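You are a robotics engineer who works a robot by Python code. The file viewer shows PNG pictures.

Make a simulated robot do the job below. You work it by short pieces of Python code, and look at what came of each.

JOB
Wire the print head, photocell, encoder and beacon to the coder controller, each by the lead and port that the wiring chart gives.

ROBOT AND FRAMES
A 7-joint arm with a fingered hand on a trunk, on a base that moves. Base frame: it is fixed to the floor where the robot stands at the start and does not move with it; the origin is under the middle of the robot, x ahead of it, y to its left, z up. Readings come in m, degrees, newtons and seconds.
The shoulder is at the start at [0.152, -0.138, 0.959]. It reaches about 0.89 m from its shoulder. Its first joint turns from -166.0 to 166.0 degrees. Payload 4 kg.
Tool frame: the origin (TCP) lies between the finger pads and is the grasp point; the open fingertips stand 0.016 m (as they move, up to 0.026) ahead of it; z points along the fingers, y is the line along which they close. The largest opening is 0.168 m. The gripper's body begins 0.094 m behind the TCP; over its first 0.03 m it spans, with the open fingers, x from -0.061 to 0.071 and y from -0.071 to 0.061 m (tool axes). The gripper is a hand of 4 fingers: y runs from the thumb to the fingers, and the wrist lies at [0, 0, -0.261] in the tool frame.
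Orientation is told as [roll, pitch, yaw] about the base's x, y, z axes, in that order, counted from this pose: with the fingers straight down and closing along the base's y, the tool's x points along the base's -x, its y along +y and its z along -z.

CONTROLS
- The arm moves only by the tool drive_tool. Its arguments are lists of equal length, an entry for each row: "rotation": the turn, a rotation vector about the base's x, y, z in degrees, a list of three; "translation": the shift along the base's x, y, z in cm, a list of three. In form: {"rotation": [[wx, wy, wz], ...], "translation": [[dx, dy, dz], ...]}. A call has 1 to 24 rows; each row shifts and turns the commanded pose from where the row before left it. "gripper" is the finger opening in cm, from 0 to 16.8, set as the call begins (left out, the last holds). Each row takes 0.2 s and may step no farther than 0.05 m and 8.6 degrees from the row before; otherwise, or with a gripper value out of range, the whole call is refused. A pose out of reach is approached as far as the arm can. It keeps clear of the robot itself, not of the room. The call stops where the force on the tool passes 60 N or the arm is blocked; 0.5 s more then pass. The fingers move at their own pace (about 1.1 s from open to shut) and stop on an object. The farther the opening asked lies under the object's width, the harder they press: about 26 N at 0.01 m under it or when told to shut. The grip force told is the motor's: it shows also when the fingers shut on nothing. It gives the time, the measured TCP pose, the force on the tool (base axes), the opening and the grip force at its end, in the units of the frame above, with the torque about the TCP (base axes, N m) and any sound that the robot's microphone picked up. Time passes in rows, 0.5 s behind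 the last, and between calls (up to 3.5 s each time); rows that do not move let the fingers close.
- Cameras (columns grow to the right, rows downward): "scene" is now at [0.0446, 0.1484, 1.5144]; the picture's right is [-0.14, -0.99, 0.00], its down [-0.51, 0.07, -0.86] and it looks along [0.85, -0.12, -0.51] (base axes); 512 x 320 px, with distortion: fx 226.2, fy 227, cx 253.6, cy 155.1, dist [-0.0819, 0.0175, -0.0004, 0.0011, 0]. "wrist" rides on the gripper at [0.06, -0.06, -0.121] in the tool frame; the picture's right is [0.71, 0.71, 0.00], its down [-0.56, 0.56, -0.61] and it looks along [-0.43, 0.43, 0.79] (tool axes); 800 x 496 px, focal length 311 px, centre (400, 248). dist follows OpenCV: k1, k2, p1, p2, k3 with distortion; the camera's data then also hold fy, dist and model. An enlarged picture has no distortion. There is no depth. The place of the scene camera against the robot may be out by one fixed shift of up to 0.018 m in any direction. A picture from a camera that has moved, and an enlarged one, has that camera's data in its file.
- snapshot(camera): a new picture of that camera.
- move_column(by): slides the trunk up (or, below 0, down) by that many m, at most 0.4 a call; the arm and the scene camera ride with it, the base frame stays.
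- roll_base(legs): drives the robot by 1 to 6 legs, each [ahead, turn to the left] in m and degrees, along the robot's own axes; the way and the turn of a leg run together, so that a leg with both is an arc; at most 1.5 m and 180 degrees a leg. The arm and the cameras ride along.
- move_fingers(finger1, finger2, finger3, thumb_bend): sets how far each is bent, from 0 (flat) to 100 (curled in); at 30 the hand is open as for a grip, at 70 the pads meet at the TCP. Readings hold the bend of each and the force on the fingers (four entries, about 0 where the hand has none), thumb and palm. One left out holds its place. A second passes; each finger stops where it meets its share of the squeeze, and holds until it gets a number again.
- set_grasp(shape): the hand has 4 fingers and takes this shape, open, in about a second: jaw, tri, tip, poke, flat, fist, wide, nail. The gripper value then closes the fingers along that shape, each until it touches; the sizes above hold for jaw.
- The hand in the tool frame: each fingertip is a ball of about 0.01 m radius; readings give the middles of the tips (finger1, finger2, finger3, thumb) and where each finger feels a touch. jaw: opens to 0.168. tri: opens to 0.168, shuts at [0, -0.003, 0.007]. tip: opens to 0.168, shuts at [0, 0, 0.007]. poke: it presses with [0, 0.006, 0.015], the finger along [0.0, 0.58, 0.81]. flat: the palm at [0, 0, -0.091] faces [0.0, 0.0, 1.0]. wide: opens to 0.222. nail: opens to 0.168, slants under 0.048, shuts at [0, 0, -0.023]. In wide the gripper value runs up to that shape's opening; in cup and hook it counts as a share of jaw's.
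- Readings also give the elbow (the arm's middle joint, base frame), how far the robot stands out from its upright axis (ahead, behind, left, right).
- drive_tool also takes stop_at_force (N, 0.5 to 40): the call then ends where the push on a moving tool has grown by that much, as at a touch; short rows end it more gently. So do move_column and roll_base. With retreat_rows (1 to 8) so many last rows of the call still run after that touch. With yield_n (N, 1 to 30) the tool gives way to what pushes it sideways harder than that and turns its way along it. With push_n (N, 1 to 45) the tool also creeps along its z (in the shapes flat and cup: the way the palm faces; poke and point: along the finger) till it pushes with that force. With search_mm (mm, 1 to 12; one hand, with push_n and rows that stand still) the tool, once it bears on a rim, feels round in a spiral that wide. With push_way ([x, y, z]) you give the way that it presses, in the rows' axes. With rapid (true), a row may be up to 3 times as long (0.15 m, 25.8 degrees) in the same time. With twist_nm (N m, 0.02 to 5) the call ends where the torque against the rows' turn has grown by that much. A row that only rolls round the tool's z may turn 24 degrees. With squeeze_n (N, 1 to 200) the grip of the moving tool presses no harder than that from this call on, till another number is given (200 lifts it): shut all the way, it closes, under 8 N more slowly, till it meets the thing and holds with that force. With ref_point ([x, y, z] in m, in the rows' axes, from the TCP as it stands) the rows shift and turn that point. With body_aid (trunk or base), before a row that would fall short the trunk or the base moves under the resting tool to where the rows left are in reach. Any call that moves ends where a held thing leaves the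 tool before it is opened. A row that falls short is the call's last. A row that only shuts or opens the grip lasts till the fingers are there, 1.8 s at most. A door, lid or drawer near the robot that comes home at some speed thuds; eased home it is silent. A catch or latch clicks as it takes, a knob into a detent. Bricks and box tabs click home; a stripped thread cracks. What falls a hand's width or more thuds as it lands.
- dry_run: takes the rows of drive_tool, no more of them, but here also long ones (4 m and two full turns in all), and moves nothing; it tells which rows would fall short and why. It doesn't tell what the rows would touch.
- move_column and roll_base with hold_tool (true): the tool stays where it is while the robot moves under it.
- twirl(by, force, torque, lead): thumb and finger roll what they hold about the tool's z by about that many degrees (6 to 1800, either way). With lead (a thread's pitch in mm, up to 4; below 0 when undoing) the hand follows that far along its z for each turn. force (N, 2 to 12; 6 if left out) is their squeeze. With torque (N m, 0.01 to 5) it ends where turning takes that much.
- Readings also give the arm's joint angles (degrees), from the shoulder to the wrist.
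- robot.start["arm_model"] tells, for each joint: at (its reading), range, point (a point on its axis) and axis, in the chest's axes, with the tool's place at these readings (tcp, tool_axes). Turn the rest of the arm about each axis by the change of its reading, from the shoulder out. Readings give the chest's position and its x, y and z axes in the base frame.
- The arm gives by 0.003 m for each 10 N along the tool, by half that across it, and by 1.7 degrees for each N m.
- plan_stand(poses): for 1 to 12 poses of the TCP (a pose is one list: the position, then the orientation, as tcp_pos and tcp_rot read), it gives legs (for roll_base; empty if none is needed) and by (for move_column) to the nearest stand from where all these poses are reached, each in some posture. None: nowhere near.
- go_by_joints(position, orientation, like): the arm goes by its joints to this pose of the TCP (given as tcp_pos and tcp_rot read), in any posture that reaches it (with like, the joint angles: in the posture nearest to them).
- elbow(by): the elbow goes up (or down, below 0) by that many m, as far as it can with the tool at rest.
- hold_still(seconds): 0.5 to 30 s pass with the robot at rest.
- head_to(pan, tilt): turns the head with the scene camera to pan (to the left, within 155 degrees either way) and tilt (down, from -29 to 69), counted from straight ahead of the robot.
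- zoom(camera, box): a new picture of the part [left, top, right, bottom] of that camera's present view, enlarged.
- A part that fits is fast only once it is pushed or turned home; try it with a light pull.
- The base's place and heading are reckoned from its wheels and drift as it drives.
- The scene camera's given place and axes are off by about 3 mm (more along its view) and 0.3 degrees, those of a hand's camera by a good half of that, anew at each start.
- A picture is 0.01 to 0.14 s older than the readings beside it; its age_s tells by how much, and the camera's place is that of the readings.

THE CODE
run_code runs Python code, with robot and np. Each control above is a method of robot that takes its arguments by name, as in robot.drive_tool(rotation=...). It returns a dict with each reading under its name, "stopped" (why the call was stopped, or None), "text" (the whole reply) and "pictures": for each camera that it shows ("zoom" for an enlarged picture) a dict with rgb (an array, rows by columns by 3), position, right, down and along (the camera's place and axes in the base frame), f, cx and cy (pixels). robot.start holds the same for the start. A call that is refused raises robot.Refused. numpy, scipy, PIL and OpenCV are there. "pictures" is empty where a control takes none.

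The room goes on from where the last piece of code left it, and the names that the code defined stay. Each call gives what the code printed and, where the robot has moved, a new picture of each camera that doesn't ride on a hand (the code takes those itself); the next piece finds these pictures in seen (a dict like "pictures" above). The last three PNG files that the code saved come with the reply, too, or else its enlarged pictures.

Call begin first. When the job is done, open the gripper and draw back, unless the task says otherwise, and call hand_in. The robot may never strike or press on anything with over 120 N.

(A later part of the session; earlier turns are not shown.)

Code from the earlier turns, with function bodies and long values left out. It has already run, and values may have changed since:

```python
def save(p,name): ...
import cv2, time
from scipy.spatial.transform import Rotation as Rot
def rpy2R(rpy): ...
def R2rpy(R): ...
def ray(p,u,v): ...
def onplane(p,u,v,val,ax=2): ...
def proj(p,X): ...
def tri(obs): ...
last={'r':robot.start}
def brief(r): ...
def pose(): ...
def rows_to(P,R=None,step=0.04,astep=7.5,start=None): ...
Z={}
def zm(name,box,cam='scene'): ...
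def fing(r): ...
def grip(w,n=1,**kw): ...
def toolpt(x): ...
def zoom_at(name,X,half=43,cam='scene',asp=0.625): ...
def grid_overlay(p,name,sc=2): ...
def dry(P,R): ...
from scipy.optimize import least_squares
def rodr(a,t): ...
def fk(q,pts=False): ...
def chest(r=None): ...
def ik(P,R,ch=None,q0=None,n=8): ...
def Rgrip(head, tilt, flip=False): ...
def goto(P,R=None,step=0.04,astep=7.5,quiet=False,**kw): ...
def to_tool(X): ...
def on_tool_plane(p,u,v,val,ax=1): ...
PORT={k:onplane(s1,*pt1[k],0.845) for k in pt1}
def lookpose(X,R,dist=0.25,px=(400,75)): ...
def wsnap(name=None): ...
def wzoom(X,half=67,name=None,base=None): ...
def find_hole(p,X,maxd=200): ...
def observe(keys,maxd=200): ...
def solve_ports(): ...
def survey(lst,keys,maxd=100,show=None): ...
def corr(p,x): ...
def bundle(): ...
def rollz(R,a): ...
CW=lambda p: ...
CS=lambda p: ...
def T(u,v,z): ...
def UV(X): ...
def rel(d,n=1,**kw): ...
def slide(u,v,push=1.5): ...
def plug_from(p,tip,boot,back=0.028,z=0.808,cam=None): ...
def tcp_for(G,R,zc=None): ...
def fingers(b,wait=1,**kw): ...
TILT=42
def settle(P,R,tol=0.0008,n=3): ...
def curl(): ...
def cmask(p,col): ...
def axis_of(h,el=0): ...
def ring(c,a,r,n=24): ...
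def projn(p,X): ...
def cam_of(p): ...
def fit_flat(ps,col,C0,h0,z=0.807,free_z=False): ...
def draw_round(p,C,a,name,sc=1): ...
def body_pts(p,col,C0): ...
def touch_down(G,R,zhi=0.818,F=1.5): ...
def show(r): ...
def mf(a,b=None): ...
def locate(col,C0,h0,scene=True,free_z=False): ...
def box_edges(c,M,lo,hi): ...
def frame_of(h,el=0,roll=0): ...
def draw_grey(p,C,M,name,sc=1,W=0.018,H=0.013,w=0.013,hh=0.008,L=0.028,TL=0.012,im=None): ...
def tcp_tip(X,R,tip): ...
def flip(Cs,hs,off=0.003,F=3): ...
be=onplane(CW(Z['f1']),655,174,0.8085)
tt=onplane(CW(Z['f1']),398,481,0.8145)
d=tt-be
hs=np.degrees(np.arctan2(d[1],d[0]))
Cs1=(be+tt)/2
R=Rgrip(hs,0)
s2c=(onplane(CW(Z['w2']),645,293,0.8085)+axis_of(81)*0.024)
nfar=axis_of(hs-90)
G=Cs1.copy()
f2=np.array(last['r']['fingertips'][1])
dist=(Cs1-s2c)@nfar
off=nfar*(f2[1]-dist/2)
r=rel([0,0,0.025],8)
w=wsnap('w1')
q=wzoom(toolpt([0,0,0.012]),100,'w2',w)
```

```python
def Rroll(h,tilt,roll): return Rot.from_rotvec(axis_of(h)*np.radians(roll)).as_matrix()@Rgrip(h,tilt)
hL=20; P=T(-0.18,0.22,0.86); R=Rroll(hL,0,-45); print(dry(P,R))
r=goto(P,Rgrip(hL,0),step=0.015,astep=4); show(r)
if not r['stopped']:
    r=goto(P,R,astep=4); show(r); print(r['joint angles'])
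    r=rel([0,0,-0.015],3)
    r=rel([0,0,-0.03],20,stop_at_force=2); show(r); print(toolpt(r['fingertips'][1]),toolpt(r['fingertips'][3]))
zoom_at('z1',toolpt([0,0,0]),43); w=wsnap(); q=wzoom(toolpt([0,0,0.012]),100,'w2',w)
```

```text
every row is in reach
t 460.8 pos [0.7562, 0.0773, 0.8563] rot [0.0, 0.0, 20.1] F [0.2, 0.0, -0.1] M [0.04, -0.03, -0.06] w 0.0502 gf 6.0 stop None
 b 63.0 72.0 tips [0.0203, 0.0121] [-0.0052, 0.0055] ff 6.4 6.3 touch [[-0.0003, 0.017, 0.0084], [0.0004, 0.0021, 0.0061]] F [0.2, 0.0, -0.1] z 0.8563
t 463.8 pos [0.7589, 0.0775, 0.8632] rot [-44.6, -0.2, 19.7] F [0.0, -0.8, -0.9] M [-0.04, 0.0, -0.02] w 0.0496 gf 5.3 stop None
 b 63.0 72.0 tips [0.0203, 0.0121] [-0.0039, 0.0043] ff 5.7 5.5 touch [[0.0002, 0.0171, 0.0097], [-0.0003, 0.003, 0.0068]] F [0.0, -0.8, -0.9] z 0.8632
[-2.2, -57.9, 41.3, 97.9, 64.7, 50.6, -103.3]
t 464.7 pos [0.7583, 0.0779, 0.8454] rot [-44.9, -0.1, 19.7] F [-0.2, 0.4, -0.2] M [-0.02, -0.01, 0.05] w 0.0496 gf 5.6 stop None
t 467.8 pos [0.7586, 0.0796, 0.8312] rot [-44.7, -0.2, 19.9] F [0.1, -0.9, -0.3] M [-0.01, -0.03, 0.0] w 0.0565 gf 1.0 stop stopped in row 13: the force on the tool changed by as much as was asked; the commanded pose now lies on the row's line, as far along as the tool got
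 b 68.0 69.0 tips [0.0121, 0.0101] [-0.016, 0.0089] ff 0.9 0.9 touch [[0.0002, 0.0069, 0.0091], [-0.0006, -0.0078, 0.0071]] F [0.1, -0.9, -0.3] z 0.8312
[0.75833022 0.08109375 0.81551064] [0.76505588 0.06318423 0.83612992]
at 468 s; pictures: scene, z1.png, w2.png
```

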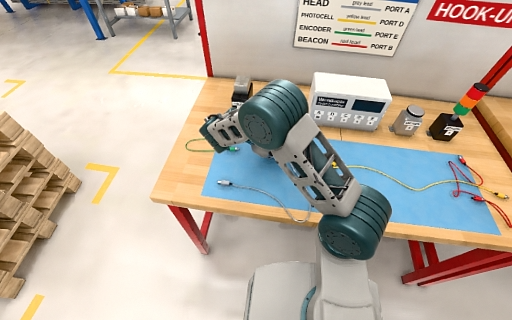

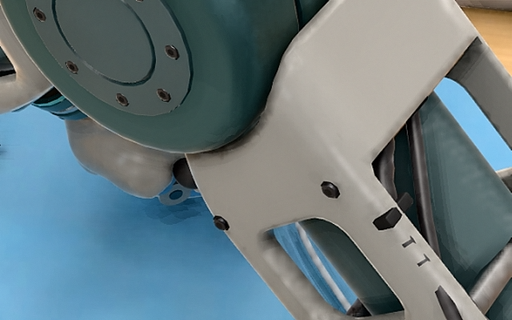

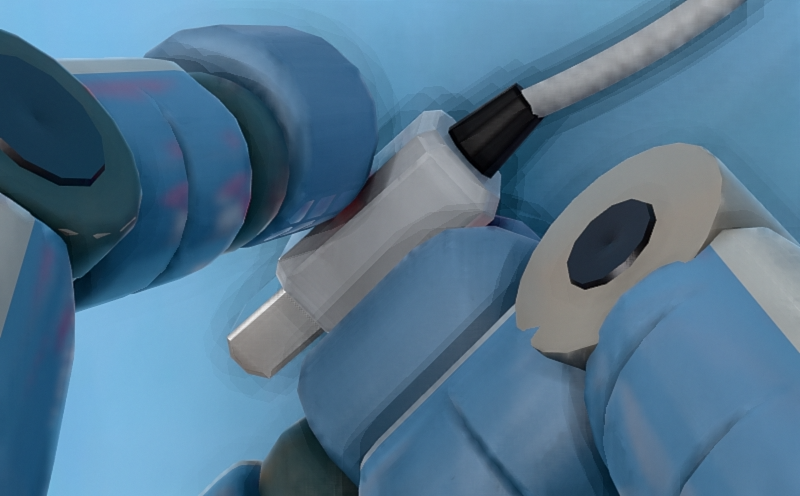

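```python
def fit_grey(obs,C0,M0,prior_c=0.01,prior_r=20):
    # obs: list of (picture, (u,v), point in plug frame)
    def f(x):
        M=M0@Rot.from_rotvec(x[3:]).as_matrix(); C=C0+x[:3]; res=[]
        for p,uv,pt in obs:
            q=cam_of(p); X=C+M@np.array(pt); px=q['f']/((X-q['position'])@q['along'])*0.001
            res+=list((proj(q,X)-uv)/px/0.4)
        return np.r_[res,x[:3]/prior_c,np.degrees(x[3:])/prior_r]
    o=least_squares(f,np.zeros(6),x_scale=[.001]*3+[.02]*3); M=M0@Rot.from_rotvec(o.x[3:]).as_matrix()
    print('res',o.fun[:-6].round(1)); return C0+o.x[:3],M
q=Z['w2']; M0=frame_of(hL,0,90-45); C0=toolpt([0,-0.002,0.012])
for i,rr in enumerate((-60,-45,-30)):
    draw_grey(q,C0,frame_of(hL,0,90+rr),'o%d.png'%i,W=0.018,H=0.014,w=0.012,hh=0.008)
```

```text
at 468 s; pictures: o0.png, o1.png, o2.png
```

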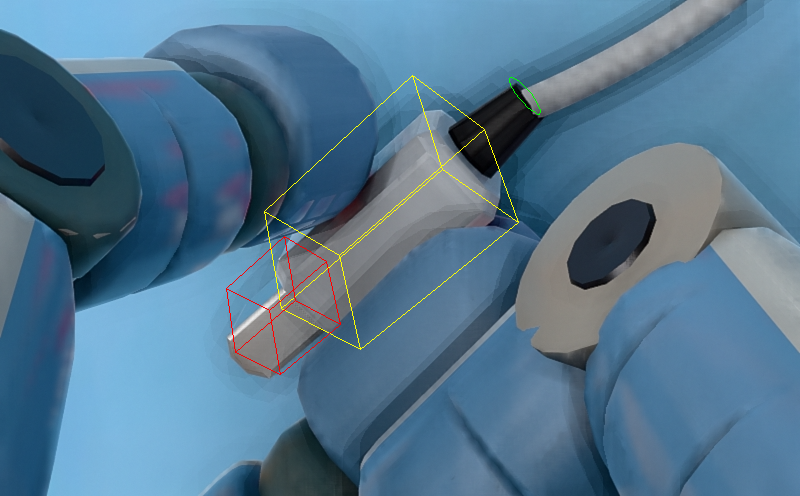

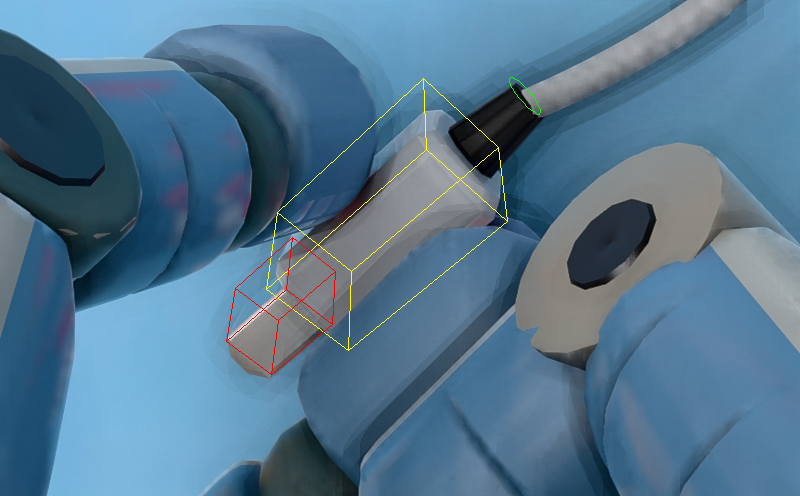

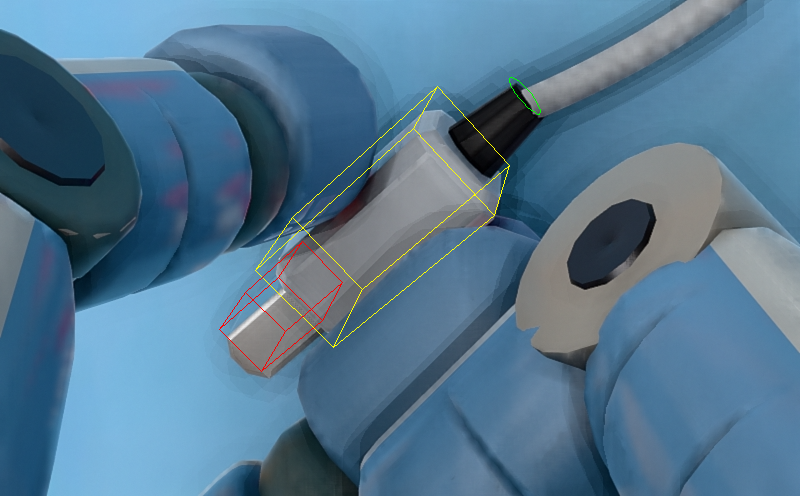

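```python
r=rel([0,0,0.006],2); show(r)
R=Rroll(hL,0,-52); r=goto(pose()[0]+[0,0,0.003],R,astep=3); show(r)
r=rel([0,0,-0.010],10,stop_at_force=1.5); show(r)
w=wsnap(); q=wzoom(toolpt([0,0,0.012]),100,'w1',w)
r=robot.move_fingers(thumb_bend=60); last['r']=r; show(r)
w=wsnap(); q=wzoom(toolpt([0,0,0.012]),100,'w2',w)
lf=axis_of(hL+90)
r=rel(lf*0.02+[0,0,0.004],8); r=rel([0,0,0.03],3)
w=wsnap(); q=wzoom(toolpt([0,0,0.03]),140,'w3',w)
```

```text
t 468.8 pos [0.759, 0.0776, 0.837] rot [-44.7, -0.2, 19.9] F [-0.6, 0.7, -0.5] M [0.01, -0.01, 0.04] w 0.0497 gf 6.7 stop None
 b 63.0 73.0 tips [0.0195, 0.0119] [-0.0033, 0.0042] ff 6.4 6.3 touch [[0.0001, 0.0169, 0.0079], [0.0003, 0.0014, 0.0069]] F [-0.6, 0.7, -0.5] z 0.837
t 469.9 pos [0.7585, 0.0777, 0.8404] rot [-52.4, 0.0, 19.7] F [1.1, -0.8, -0.1] M [-0.03, 0.0, 0.0] w 0.0492 gf 6.3 stop None
 b 63.0 74.0 tips [0.0195, 0.0119] [-0.0033, 0.0042] ff 6.4 6.3 touch [[-0.0004, 0.017, 0.0078], [0.0006, 0.0029, 0.0059]] F [1.1, -0.8, -0.1] z 0.8404
t 472.5 pos [0.7582, 0.08, 0.8321] rot [-52.3, 0.0, 19.7] F [0.1, -0.4, 0.2] M [-0.03, -0.03, -0.01] w 0.0568 gf 1.2 stop stopped in row 10: the force on the tool changed by as much as was asked; the commanded pose now lies on the row's line, as far along as the tool got
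 b 68.0 69.0 tips [0.0117, 0.0084] [-0.0153, 0.01] ff 0.8 0.7 touch [[-0.0002, 0.0076, 0.0103], [-0.0007, -0.0072, 0.0075]] F [0.1, -0.4, 0.2] z 0.8321
 b 68.0 60.0 tips [0.0115, 0.0091] [-0.0304, 0.007] ff 0.0 0.0 touch [] F [-0.2, 0.5, 0.4] z 0.8323
t 475.6 pos [0.754, 0.0967, 0.8362] rot [-52.3, 0.0, 19.7] F [0.3, -1.0, 0.0] M [0.0, 0.01, -0.01] w 0.0586 gf 0.2 stop None
t 476.7 pos [0.7534, 0.0972, 0.8669] rot [-52.3, 0.1, 19.9] F [0.7, -0.1, 0.3] M [0.0, -0.03, 0.03] w 0.0586 gf 0.0 stop None
at 477 s; pictures: scene, w1.png, w2.png, w3.png
```

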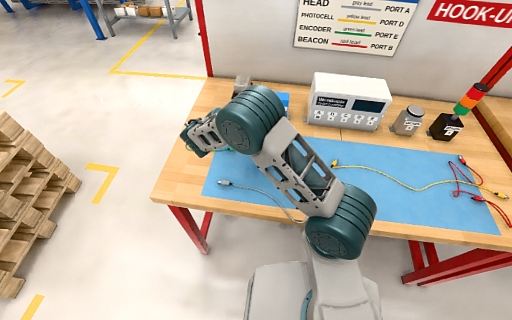

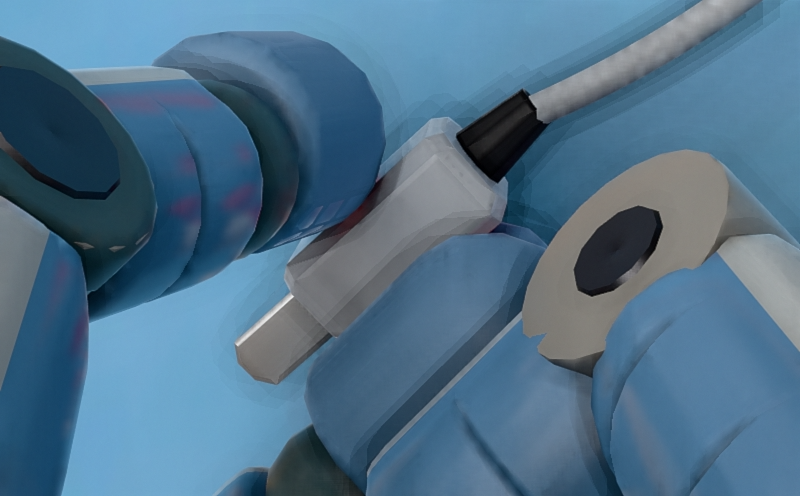

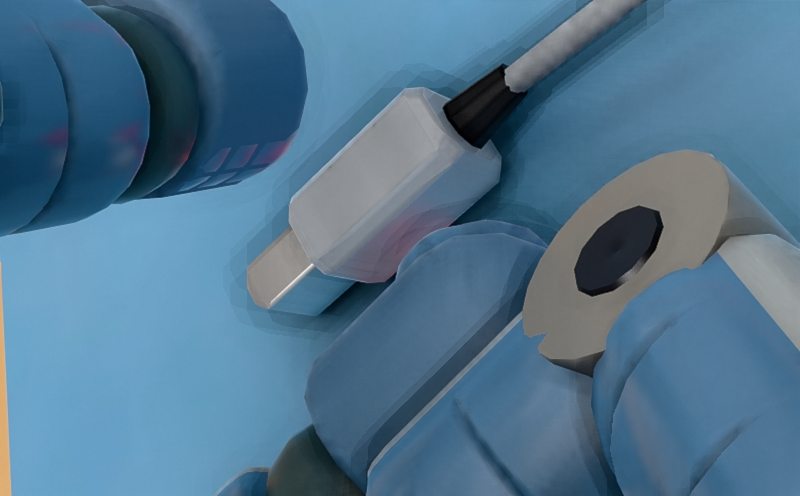

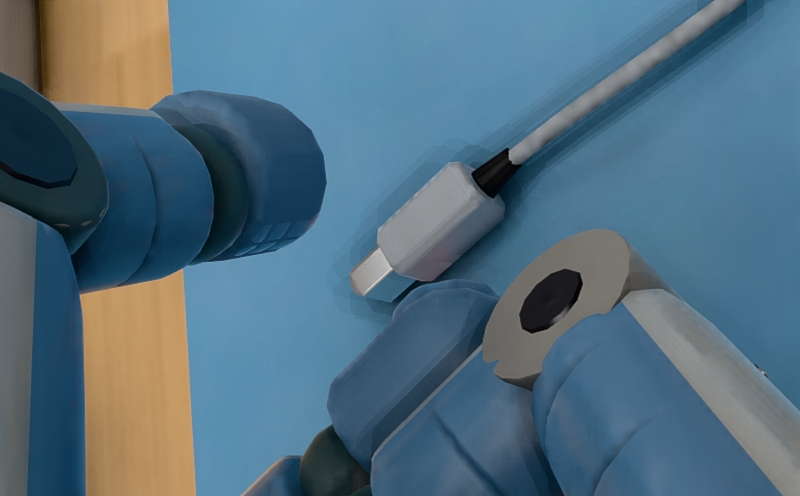

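```python
def grey_up(p,be,tt):
    be=onplane(cam_of(p),*be,0.8085); tt=onplane(cam_of(p),*tt,0.8145); d=tt-be; h=np.degrees(np.arctan2(d[1],d[0])); C=(be+tt)/2; C[2]=0.8085
    print('grey',C.round(4),round(h,1),np.linalg.norm(d[:2]).round(4)); return C,h
Cs1,hs=grey_up(Z['w3'],(514,157),(358,284))
R=Rgrip(hs,0); r=goto(tcp_for(Cs1,R,0.87),R)
rel([0,0,0],1,squeeze_n=200)
for i in range(2): r=robot.move_fingers(finger2=42,thumb_bend=60)
last['r']=robot.hold_still(seconds=0.5)
w=wsnap(); q=wzoom(Cs1,100,'w2',w); draw_grey(q,Cs1,frame_of(hs,0,90),'o1.png',W=0.018,H=0.014,w=0.012,hh=0.008)
```

```text
grey [0.7735 0.0603 0.8085] 21.7 0.0487
t 478.7 pos [0.7728, 0.0601, 0.875] rot [-0.2, 0.0, 21.5] F [0.0, 0.2, -0.6] M [-0.01, 0.01, 0.01] w 0.059 gf 0.1 stop None
t 478.9 pos [0.7728, 0.0603, 0.8749] rot [-0.1, -0.1, 21.5] F [-0.3, 0.8, 0.3] M [0.01, -0.01, 0.02] w 0.059 gf 0.1 stop None
at 482 s; pictures: scene, w2.png, o1.png
```

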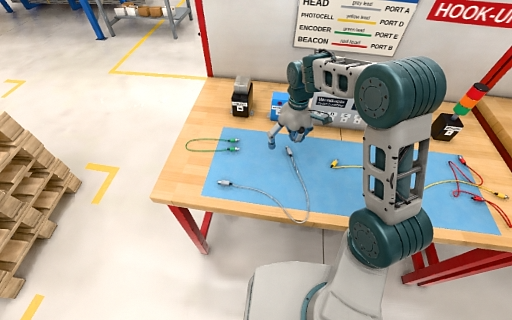

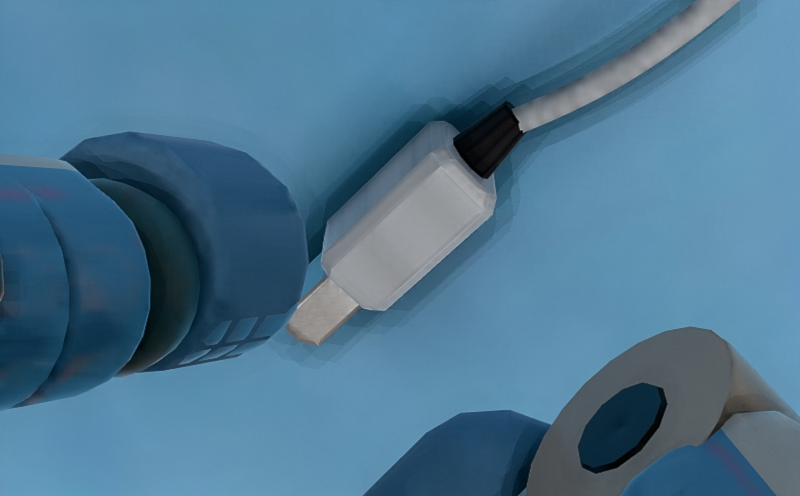

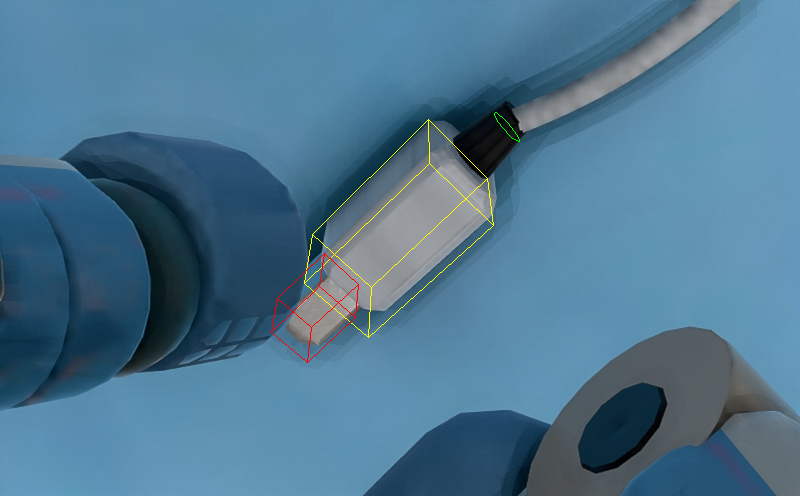

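```python
Cs1,hs=grey_up(Z['w2'],(520,119),(303,337))
def tip_over(Cs,hs,h0=0.0160):
    R=Rgrip(hs,0); lf=axis_of(hs+90); tip=np.array(last['r']['fingertips'][3])
    X=Cs-lf*0.0185; X[2]=0.8+h0
    goto(tcp_tip(X+[0,0,0.02],R,tip),R,quiet=True,step=0.02); settle(tcp_tip(X,R,tip),R)
    def st(): t=toolpt(last['r']['fingertips'][3]); print('  thumb lat',((t-Cs)@lf).round(4),'z',t[2].round(4),last['r']['finger forces'][4])
    st()
    path=[(0.004,0),(0.0047,0.003),(0.005,0.002),(0.005,0.001),(0.005,0)]
    tr=[]
    for a,b in path: tr+=[list(map(float,(lf*a+[0,0,b])*100/2))]*2
    r=robot.drive_tool(rotation=[[0,0,0]]*len(tr),translation=tr); last['r']=r; st()
    w=wsnap(); wzoom(Cs+lf*0.01,100,'w2',w)
    rel([0,0,0.03],3); w=wsnap(); wzoom(Cs+lf*0.015,100,'w3',w)
tip_over(Cs1,hs)
```

```text
grey [0.7717 0.0601 0.8085] 21.5 0.0492
t 484.6 pos [0.7656, 0.0707, 0.8229] rot [0.4, -0.3, 21.5] F [0.0, -0.3, -0.7] M [-0.01, 0.01, -0.02] w 0.059 gf 0.2 stop None
  thumb lat -0.0183 z 0.8157 0.1
  thumb lat 0.0063 z 0.8223 2.2
t 488.0 pos [0.7555, 0.0935, 0.8577] rot [0.4, -0.3, 21.5] F [0.1, -0.5, 0.8] M [0.01, 0.01, 0.0] w 0.0591 gf 0.1 stop None
at 488 s; pictures: scene, w2.png, w3.png
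```

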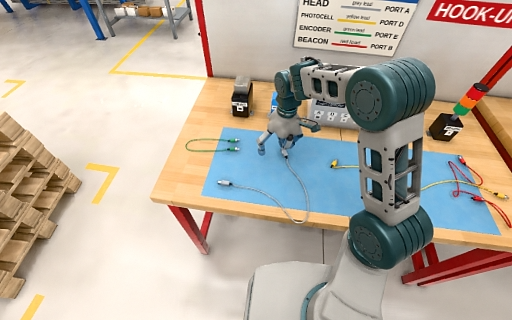

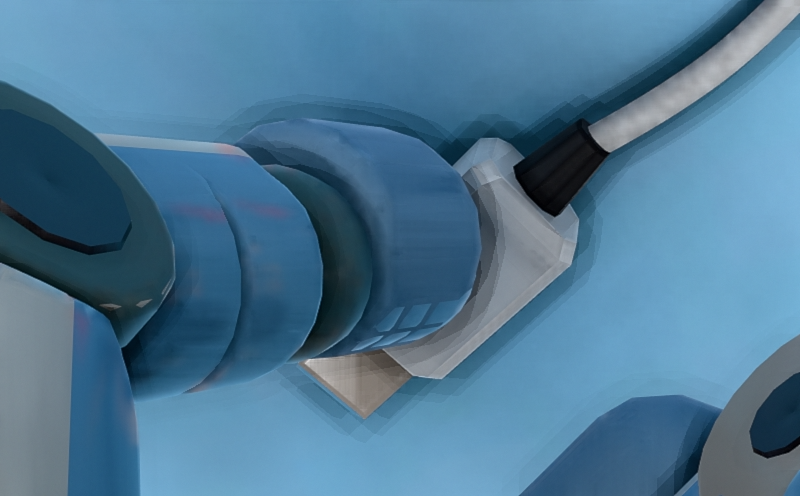

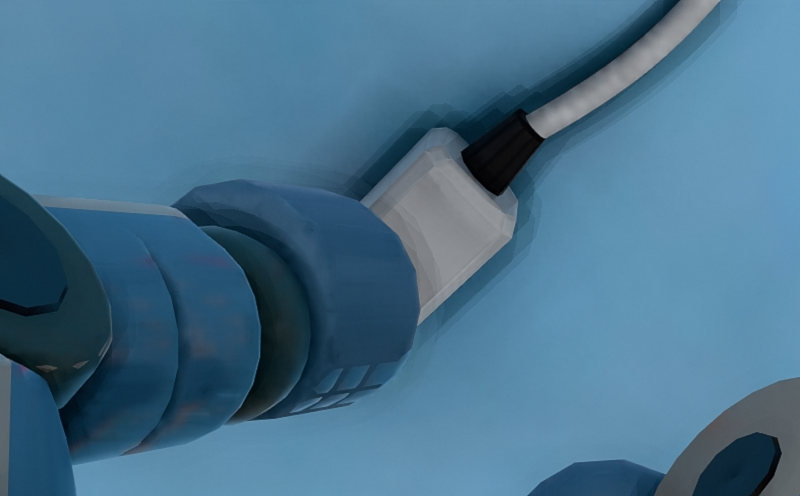

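```python
Cs1=Cs1+axis_of(hs+90)*0.016; hs1=hs
C0=np.array([0.630,0.277,0.8085]); R=Rgrip(81,0)
rel([0,0,0.03],2); r=goto(tcp_for(C0,R,0.885),R); r=goto(tcp_for(C0,R,0.87),R,quiet=True); last['r']=robot.hold_still(seconds=0.5)
w=wsnap(); q=wzoom(C0,100,'w2',w)
```

```text
t 488.8 pos [0.7561, 0.0932, 0.8881] rot [0.4, -0.3, 21.5] F [-0.1, 0.0, -1.4] M [0.01, -0.01, 0.01] w 0.0591 gf 0.1 stop None
t 490.9 pos [0.6293, 0.2796, 0.8951] rot [-0.2, 0.0, 81.2] F [0.3, 0.2, -0.3] M [0.02, 0.03, 0.0] w 0.0591 gf 0.0 stop None
at 492 s; pictures: scene, w2.png
```

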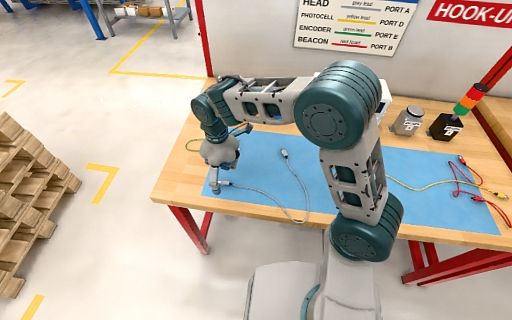

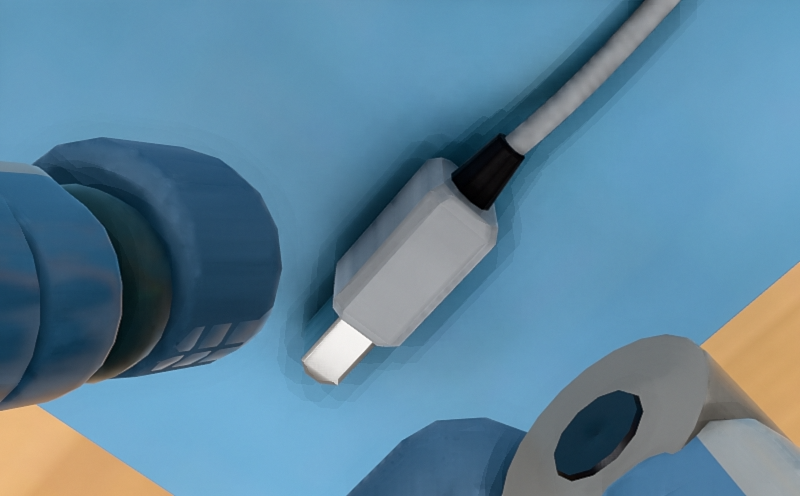

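```python
Cs2,hs2=grey_up(Z['w2'],(514,146),(319,375))
tip_over(Cs2,hs2); Z['s2']=Z['w3']; save(Z['w3'],'s2.png')
Cs2=Cs2+axis_of(hs2+90)*0.016
rel([0,0,0.04],2); mf(58); mf(62); mf(63)
R=Rgrip(hs1,TILT); r=goto(tcp_for(Cs1,R,0.91),R); r=goto(tcp_for(Cs1,R,0.865),R,step=0.02); last['r']=robot.hold_still(seconds=0.5)
w=wsnap(); q=wzoom(Cs1,100,'w2',w); zoom_at('z1',Cs1,43)
```

```text
grey [0.625  0.2796 0.8085] 86.4 0.0498
t 494.5 pos [0.6132, 0.2815, 0.8227] rot [-0.1, 0.0, 86.4] F [0.8, -1.0, 0.2] M [0.02, -0.04, 0.01] w 0.0591 gf 0.0 stop None
  thumb lat -0.0194 z 0.8163 0.1
  thumb lat 0.0055 z 0.8222 1.7
t 498.0 pos [0.5886, 0.2839, 0.8585] rot [-0.1, 0.1, 86.4] F [-0.7, 0.3, 0.2] M [0.0, 0.0, 0.05] w 0.0588 gf 0.1 stop None
t 498.8 pos [0.5891, 0.2836, 0.8973] rot [-0.2, 0.1, 86.4] F [-0.1, -0.6, -0.6] M [0.0, 0.0, -0.01] w 0.0588 gf 0.1 stop None
 b 57.0 57.0 tips [0.0367, 0.0075] [-0.0372, 0.0072] ff 0.0 0.1 touch [] F [0.1, 0.1, 0.7] z 0.8972
 b 62.0 62.0 tips [0.0264, 0.0073] [-0.0264, 0.0074] ff 0.0 0.0 touch [] F [-0.8, 0.0, 0.6] z 0.8972
 b 63.0 63.0 tips [0.025, 0.0072] [-0.0242, 0.0064] ff 0.1 0.1 touch [] F [-0.3, 0.4, 0.6] z 0.8972
t 504.6 pos [0.7636, 0.0714, 0.9156] rot [0.0, -42.0, 21.4] F [0.2, -0.9, 1.4] M [0.01, 0.01, 0.0] w 0.0562 gf 0.0 stop None
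t 505.7 pos [0.762, 0.0726, 0.8685] rot [-0.1, -42.0, 21.6] F [-0.2, -0.3, 0.2] M [0.04, -0.03, -0.01] w 0.0562 gf 0.1 stop None
at 506 s; pictures: scene, s2.png, w2.png, z1.png
```

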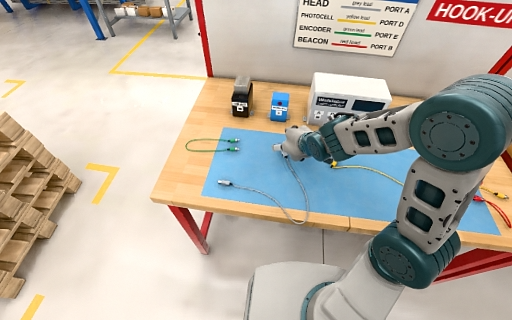

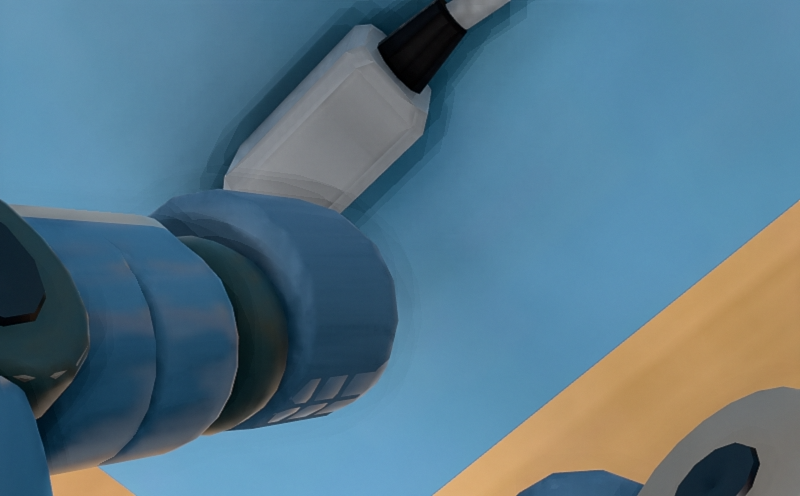

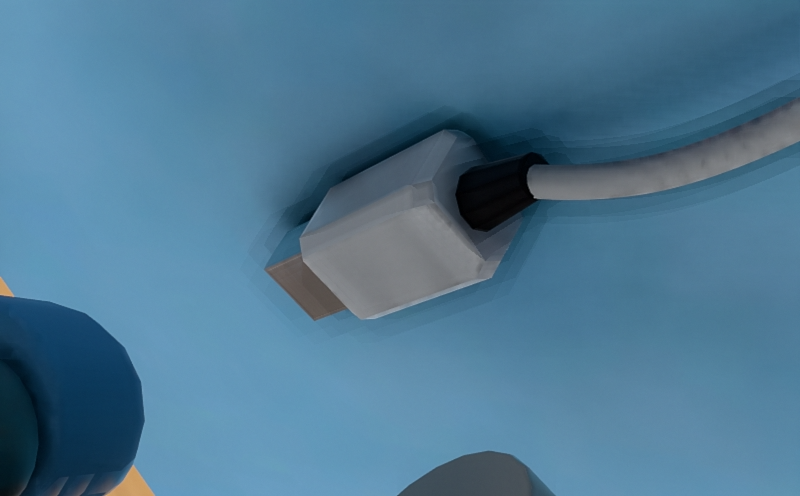

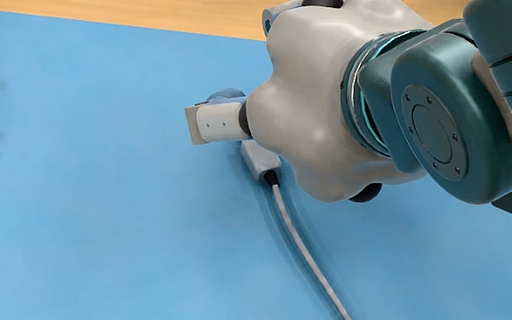

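```python
def grey_flat(p,be,t1,t2):
    q=cam_of(p); be=onplane(q,*be,0.8065); a=onplane(q,*t1,0.8105); b=onplane(q,*t2,0.8105); tt=(a+b)/2; d=tt-be; h=np.degrees(np.arctan2(d[1],d[0])); C=be+d*0.48; C[2]=0.8065
    print('grey',C.round(4),round(h,1),'len',np.linalg.norm(d[:2]).round(4),'tongue w',np.linalg.norm(a-b).round(4)); return C,h
Cs1,hs1=grey_flat(Z['w2'],(538,180),(265,268),(315,321))
G=Cs1-axis_of(hs1)*0.005; R=Rgrip(hs1,TILT); mf(64)
r=touch_down(G,R); rel([0,0,0.0004],1,squeeze_n=16)
mf(65.7); r=mf(68.7); r=robot.hold_still(seconds=1); last['r']=r; show(r)
r=rel([0,0,0.012],8); show(r)
w=wsnap(); q=wzoom(toolpt([0,0,0.012]),80,'w3',w)
```

```text
grey [0.7649 0.0771 0.8065] 20.4 len 0.0485 tongue w 0.0119
 b 64.0 64.0 tips [0.0218, 0.0072] [-0.0225, 0.0072] ff 0.0 0.0 touch [] F [0.2, -0.4, -0.2] z 0.8685
t 509.7 pos [0.7554, 0.0745, 0.8222] rot [0.0, -42.2, 20.8] F [0.1, -0.7, 0.9] M [-0.02, -0.01, 0.02] w 0.0558 gf 0.1 stop None
t 511.7 pos [0.7569, 0.074, 0.8168] rot [-0.1, -42.2, 20.7] F [0.2, 0.2, 0.6] M [0.01, 0.02, 0.01] w 0.0559 gf 0.3 stop stopped in row 8: the force on the tool changed by as much as was asked; the commanded pose now lies on the row's line, as far along as the tool got
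[0.0, 0.6, 0.0, 0.1, 0.1, 0.1] [None, [0.0066, 0.023, 0.0175], None, None]
tips z 0.8115 0.811 err along,lat 0.001 -0.0004
t 512.3 pos [0.7547, 0.0732, 0.8183] rot [-0.1, -42.1, 20.7] F [0.6, 0.8, -0.4] M [-0.01, 0.0, -0.01] w 0.0559 gf 0.0 stop None
 b 65.0 65.0 tips [0.0197, 0.0073] [-0.0202, 0.0079] ff 0.1 0.0 touch [] F [-0.2, -0.4, 0.6] z 0.8185
 b 65.0 68.0 tips [0.019, 0.0089] [-0.0131, 0.0074] ff 6.8 6.2 touch [[0.0007, 0.011, 0.0096], [0.0002, -0.0061, 0.0068]] F [-0.5, 0.3, 1.9] z 0.8192
 b 65.0 68.0 tips [0.017, 0.009] [-0.0133, 0.0057] ff 7.3 6.0 touch [[0.0007, 0.0131, 0.0103], [-0.0003, -0.0062, 0.0069]] F [0.2, -0.5, 2.9] z 0.8191
t 517.3 pos [0.7548, 0.0734, 0.8296] rot [-0.1, -42.3, 20.7] F [-0.2, -0.2, 0.2] M [0.03, 0.03, -0.03] w 0.0528 gf 5.5 stop None
 b 65.0 68.0 tips [0.0187, 0.0097] [-0.0133, 0.0057] ff 5.9 5.9 touch [[0.0004, 0.0117, 0.008], [-0.0004, -0.0059, 0.0067]] F [-0.2, -0.2, 0.2] z 0.8296
at 517 s; pictures: scene, w3.png
```

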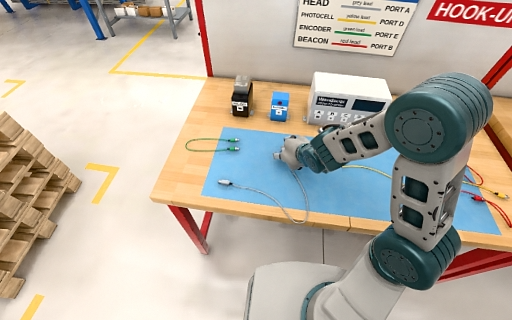

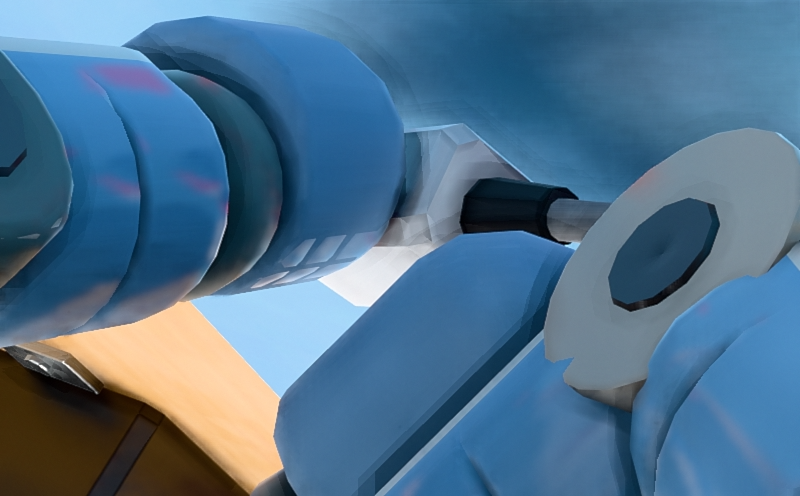

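```python
def zoom_hand(name,pt=(-0.012,0,0.022)):
    p=zoom_at(name,toolpt(pt),43); p['tcp']=pose(); return p
def crop(p,name,pt=(-0.012,0,0.022),half=64,sc=6):
    P,R=p['tcp']; u,v=proj(cam_of(p),P+R@np.array(pt)); u0=int(u-half); v0=int(v-half*0.625)
    im=np.ascontiguousarray(p['rgb']).astype(np.uint8)[v0:v0+int(half*1.25),u0:u0+2*half]
    im=cv2.resize(im,None,fx=sc,fy=sc,interpolation=cv2.INTER_CUBIC)
    q=dict(p); q['f']=p['f']*sc; q['cx']=(p['cx']-u0+0.5)*sc-0.5; q['cy']=(p['cy']-v0+0.5)*sc-0.5; q['rgb']=im; q['scene']=True
    save(q,name+'.png'); Z[name]=q; return q
def cam_of(p): return CS(p) if (p['rgb'].shape[1]==512 or p.get('scene')) else CW(p)
r=goto(T(-0.2,0.25,0.87),Rgrip(85,TILT),step=0.015,astep=4); last['r']=robot.hold_still(seconds=0.5); show(r)
crop(zoom_hand('z1'),'c1')
r=goto(T(-0.2,0.25,0.87),Rgrip(45,TILT),step=0.015,astep=4); last['r']=robot.hold_still(seconds=0.5); show(r)
crop(zoom_hand('z2'),'c2')
w=wsnap(); q=wzoom(toolpt([0,0,0.012]),67,'w3',w)
```

```text
t 521.2 pos [0.7404, 0.1088, 0.8706] rot [0.0, -42.1, 85.3] F [0.2, 0.5, 0.1] M [-0.01, -0.02, 0.01] w 0.0525 gf 5.9 stop None
 b 65.0 68.0 tips [0.0187, 0.0097] [-0.0133, 0.0057] ff 5.9 5.8 touch [[-0.0008, 0.0122, 0.0072], [0.0001, -0.0058, 0.0073]] F [0.2, 0.5, 0.1] z 0.8706
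t 524.2 pos [0.7422, 0.1084, 0.8702] rot [-0.1, -41.9, 44.9] F [-0.4, -0.2, -0.8] M [0.0, 0.0, 0.01] w 0.0525 gf 5.9 stop None
 b 65.0 68.0 tips [0.0187, 0.0097] [-0.0133, 0.0057] ff 5.8 5.8 touch [[-0.0008, 0.0122, 0.008], [-0.0002, -0.0055, 0.0069]] F [-0.4, -0.2, -0.8] z 0.8702
at 525 s; pictures: scene, z2.png, c2.png, w3.png
```

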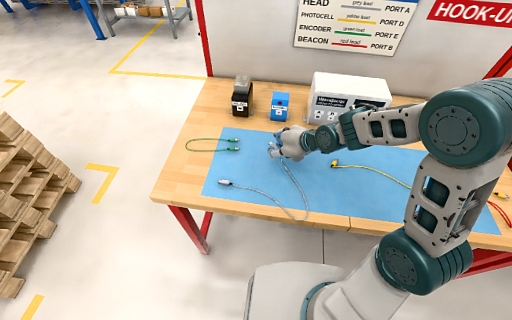

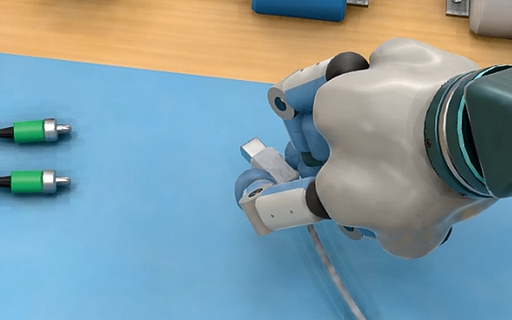

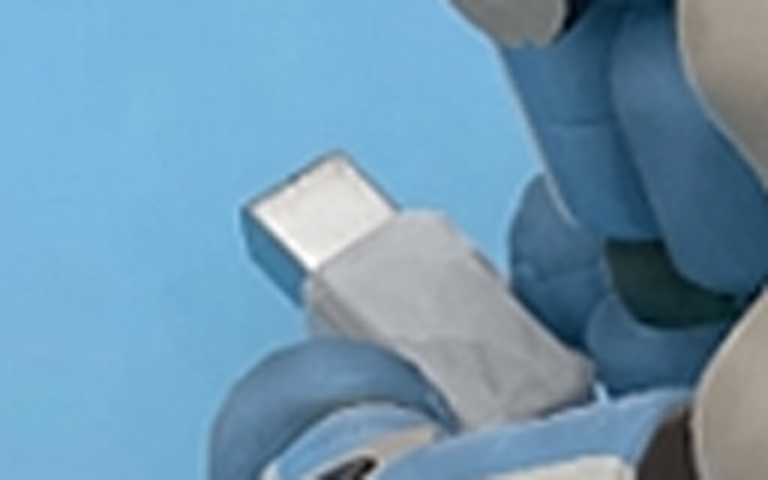

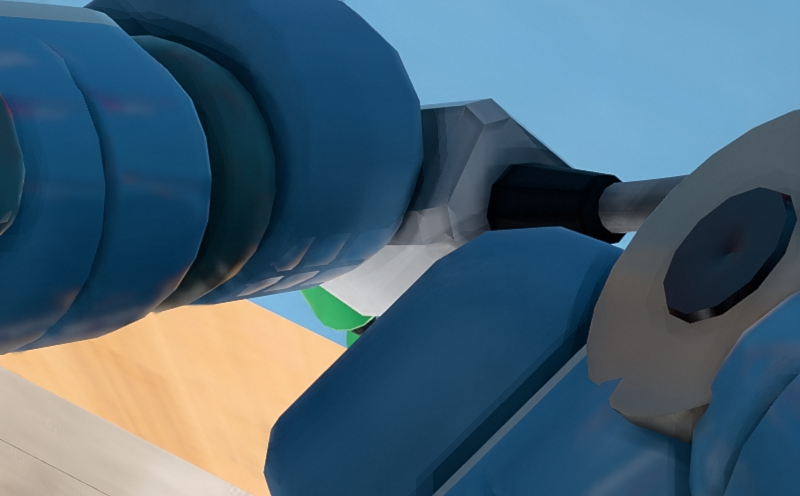

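View /workdir/runs/start0/c1.png

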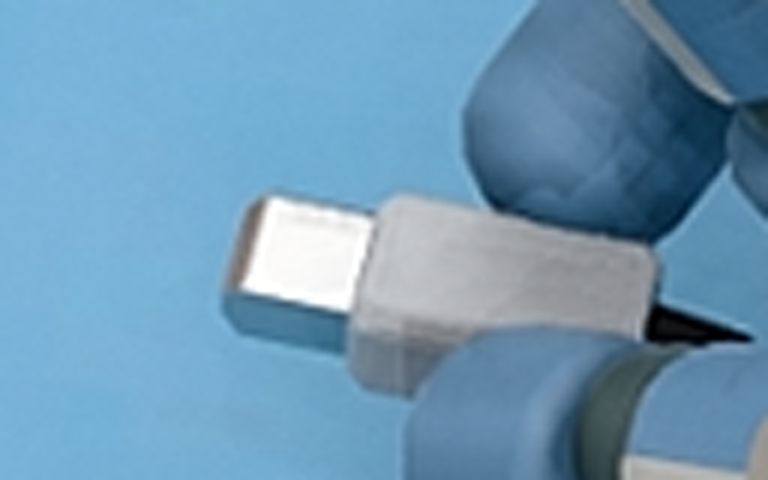

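```python
M_NOM=Rgrip(0,TILT).T@np.eye(3)   # plug frame in tool axes when level
def fit_hand(obs,C0=None,M0=None,sig_off=0.0012,prior_r=15):
    C0=np.array([0,0,0.011]) if C0 is None else C0; M0=M_NOM if M0 is None else M0
    pics=[]
    for p,_,_ in obs:
        if not any(p is x for x in pics): pics.append(p)
    def f(x):
        M=M0@Rot.from_rotvec(x[3:6]).as_matrix(); C=C0+x[:3]; res=[]; pr=[]
        for p,uv,pt in obs:
            i=[k for k,y in enumerate(pics) if y is p][0]; P,R=p['tcp']; q=cam_of(p); X=P+R@(C+M@np.array(pt)); px=q['f']/((X-q['position'])@q['along'])*0.001
            res+=list(((proj(q,X)-uv)/px+x[6+2*i:8+2*i]*1000)/0.4)
        for i,p in enumerate(pics): pr+=list(x[6+2*i:8+2*i]/(sig_off if (p.get('scene') or p['rgb'].shape[1]==512) else 0.0007))
        return np.r_[res,pr,x[:3]/0.01,np.degrees(x[3:6])/prior_r]
    o=least_squares(f,np.zeros(6+2*len(pics)),x_scale=[.001]*3+[.02]*3+[.001]*(2*len(pics)),loss='soft_l1',f_scale=1.5)
    M=M0@Rot.from_rotvec(o.x[3:6]).as_matrix(); C=C0+o.x[:3]
    cov=np.linalg.pinv(o.jac.T@o.jac); sd=np.sqrt(np.diag(cov))
    print('res',o.fun[:2*len(obs)].round(1)); print('C',C.round(4),'roll,pitch,yaw vs level',Rot.from_matrix(M_NOM.T@M).as_rotvec(degrees=True).round(1),'sd',(sd[:3]*1000).round(1),np.degrees(sd[3:6]).round(1),'offs',(o.x[6:]*1000).round(1))
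    return C,M
def show_hand(p,C,M,name):
    P,R=p['tcp']; return draw_grey(p,P+R@C,R@M,name,W=0.018,H=0.014,w=0.012,hh=0.008)
w3,c1,c2=Z['w3'],Z['c1'],Z['c2']
obs=[(w3,(487,112),(-0.0128,-0.0078,-0.0058)),(w3,(430,225),(-0.0128,-0.0078,0.0058)),(w3,(610,206),(-0.024,0,0)),
(c1,(268,196),(0.0245,-0.006,0.004)),(c1,(241,291),(0.0245,0.006,0.004)),(c1,(372,217),(0.014,-0.006,0.004)),(c1,(352,311),(0.014,0.006,0.004)),(c1,(243,335),(0.0245,0.006,-0.004)),(c1,(652,250),(-0.0128,-0.0078,0.0062)),(c1,(402,198),(0.0128,-0.0078,0.0062)),
(c2,(338,154),(0.0245,-0.006,0.004)),(c2,(248,208),(0.0245,0.006,0.004)),(c2,(395,212),(0.014,-0.006,0.004)),(c2,(310,272),(0.014,0.006,0.004)),(c2,(437,215),(0.0128,-0.0078,0.0062)),(c2,(590,375),(-0.0128,-0.0078,0.0062))]
CH,MH=fit_hand(obs)
for p,n in ((w3,'o1'),(c1,'o2'),(c2,'o3')): show_hand(p,CH,MH,n+'.png')
```

```text
res [ 0.1 -0.7 -0.3 -0.4  0.3  1.2  0.8 -0.3  1.  -0.4  1.1  0.3 -0.3  0.5
 -1.1  0.9 -0.   0.1 -1.9 -1.2  0.4 -0.7 -1.1 -0.3  2.5  1.8 -0.2  0.9
 -2.1 -2.4  0.6  0. ]
C [-0.001   0.0049  0.0165] roll,pitch,yaw vs level [-2.  -2.7 -5.9] sd [0.7 0.7 1. ] [1.8 1.2 0.9] offs [-0.1  0.2 -0.3  0.1  0.6  0.6]
at 525 s; pictures: o1.png, o2.png, o3.png
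```

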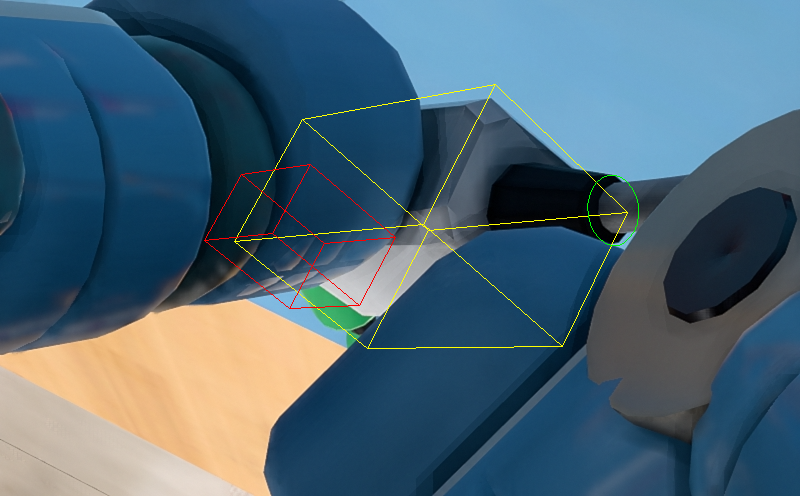

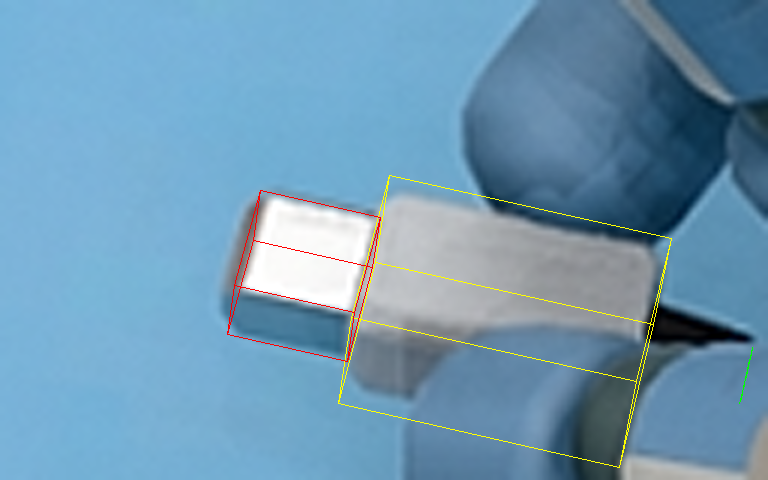

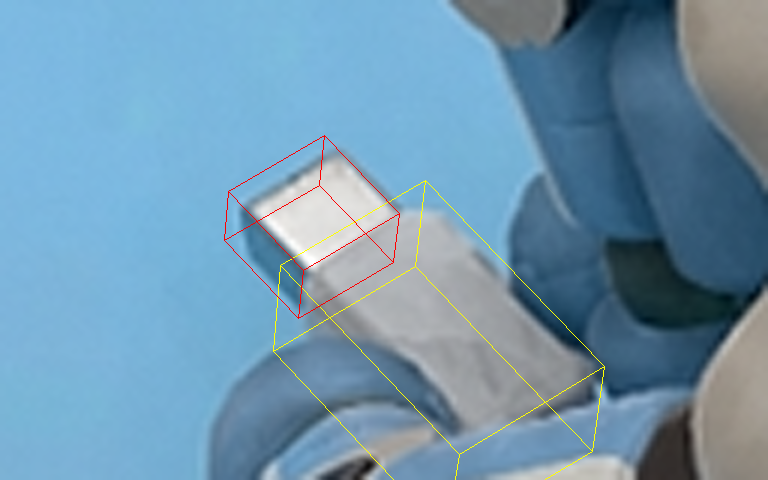

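```python
CH=np.array([0.0,0.0035,0.0148]); MH=M_NOM@Rot.from_rotvec([-3.5,-2.5,-5.5],degrees=True).as_matrix()
MP=frame_of(-5.8)
def ins_pose(k,gap,tipl,dv=0,dz=0,C=None,M=None):
    C=CH if C is None else C; M=MH if M is None else M
    R=MP@M.T; tip=C+M[:,0]*tipl
    return PORT[k]-MP[:,0]*gap+MP[:,1]*dv+np.array([0,0,dz])-R@tip,R
def tip_err(k,tipl,r=None):
    p,R=pose(); e=MP.T@(p+R@(CH+MH[:,0]*tipl)-PORT[k]); return (e*1000).round(1)
P,R=ins_pose('A',0.06,0.026); print(dry(P,R))
r=goto(P,R,step=0.015,astep=4); show(r)
P,R=ins_pose('A',0.025,0.026); goto(P,R,step=0.008,quiet=True); settle(P,R); last['r']=robot.hold_still(seconds=0.5); print(tip_err('A',0.026),last['r']['joint angles'])
w=wsnap('w1'); q=wzoom(PORT['A'],80,'w2',w); print(proj(CW(q),PORT['A']))
p=zoom_hand('z1')
```

```text
every row is in reach
t 527.8 pos [0.8285, -0.0501, 0.861] rot [4.6, -39.8, -3.3] F [-0.4, 1.2, -0.8] M [0.04, -0.02, 0.02] w 0.0525 gf 6.1 stop None
 b 65.0 68.0 tips [0.0187, 0.0097] [-0.0133, 0.0057] ff 5.8 5.8 touch [[-0.0002, 0.0118, 0.0082], [0.0002, -0.006, 0.0063]] F [-0.4, 1.2, -0.8] z 0.861
t 530.8 pos [0.8657, -0.0551, 0.8609] rot [4.8, -39.5, -3.7] F [-0.3, 0.6, 0.1] M [-0.01, 0.0, -0.04] w 0.0525 gf 5.8 stop None
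[-24.1  -0.1  -0.3] [42.5, -61.9, 22.2, 119.1, 6.9, -0.6, -75.8]
[400.01484835 221.04468965]
at 531 s; pictures: scene, w1.png, w2.png, z1.png
```

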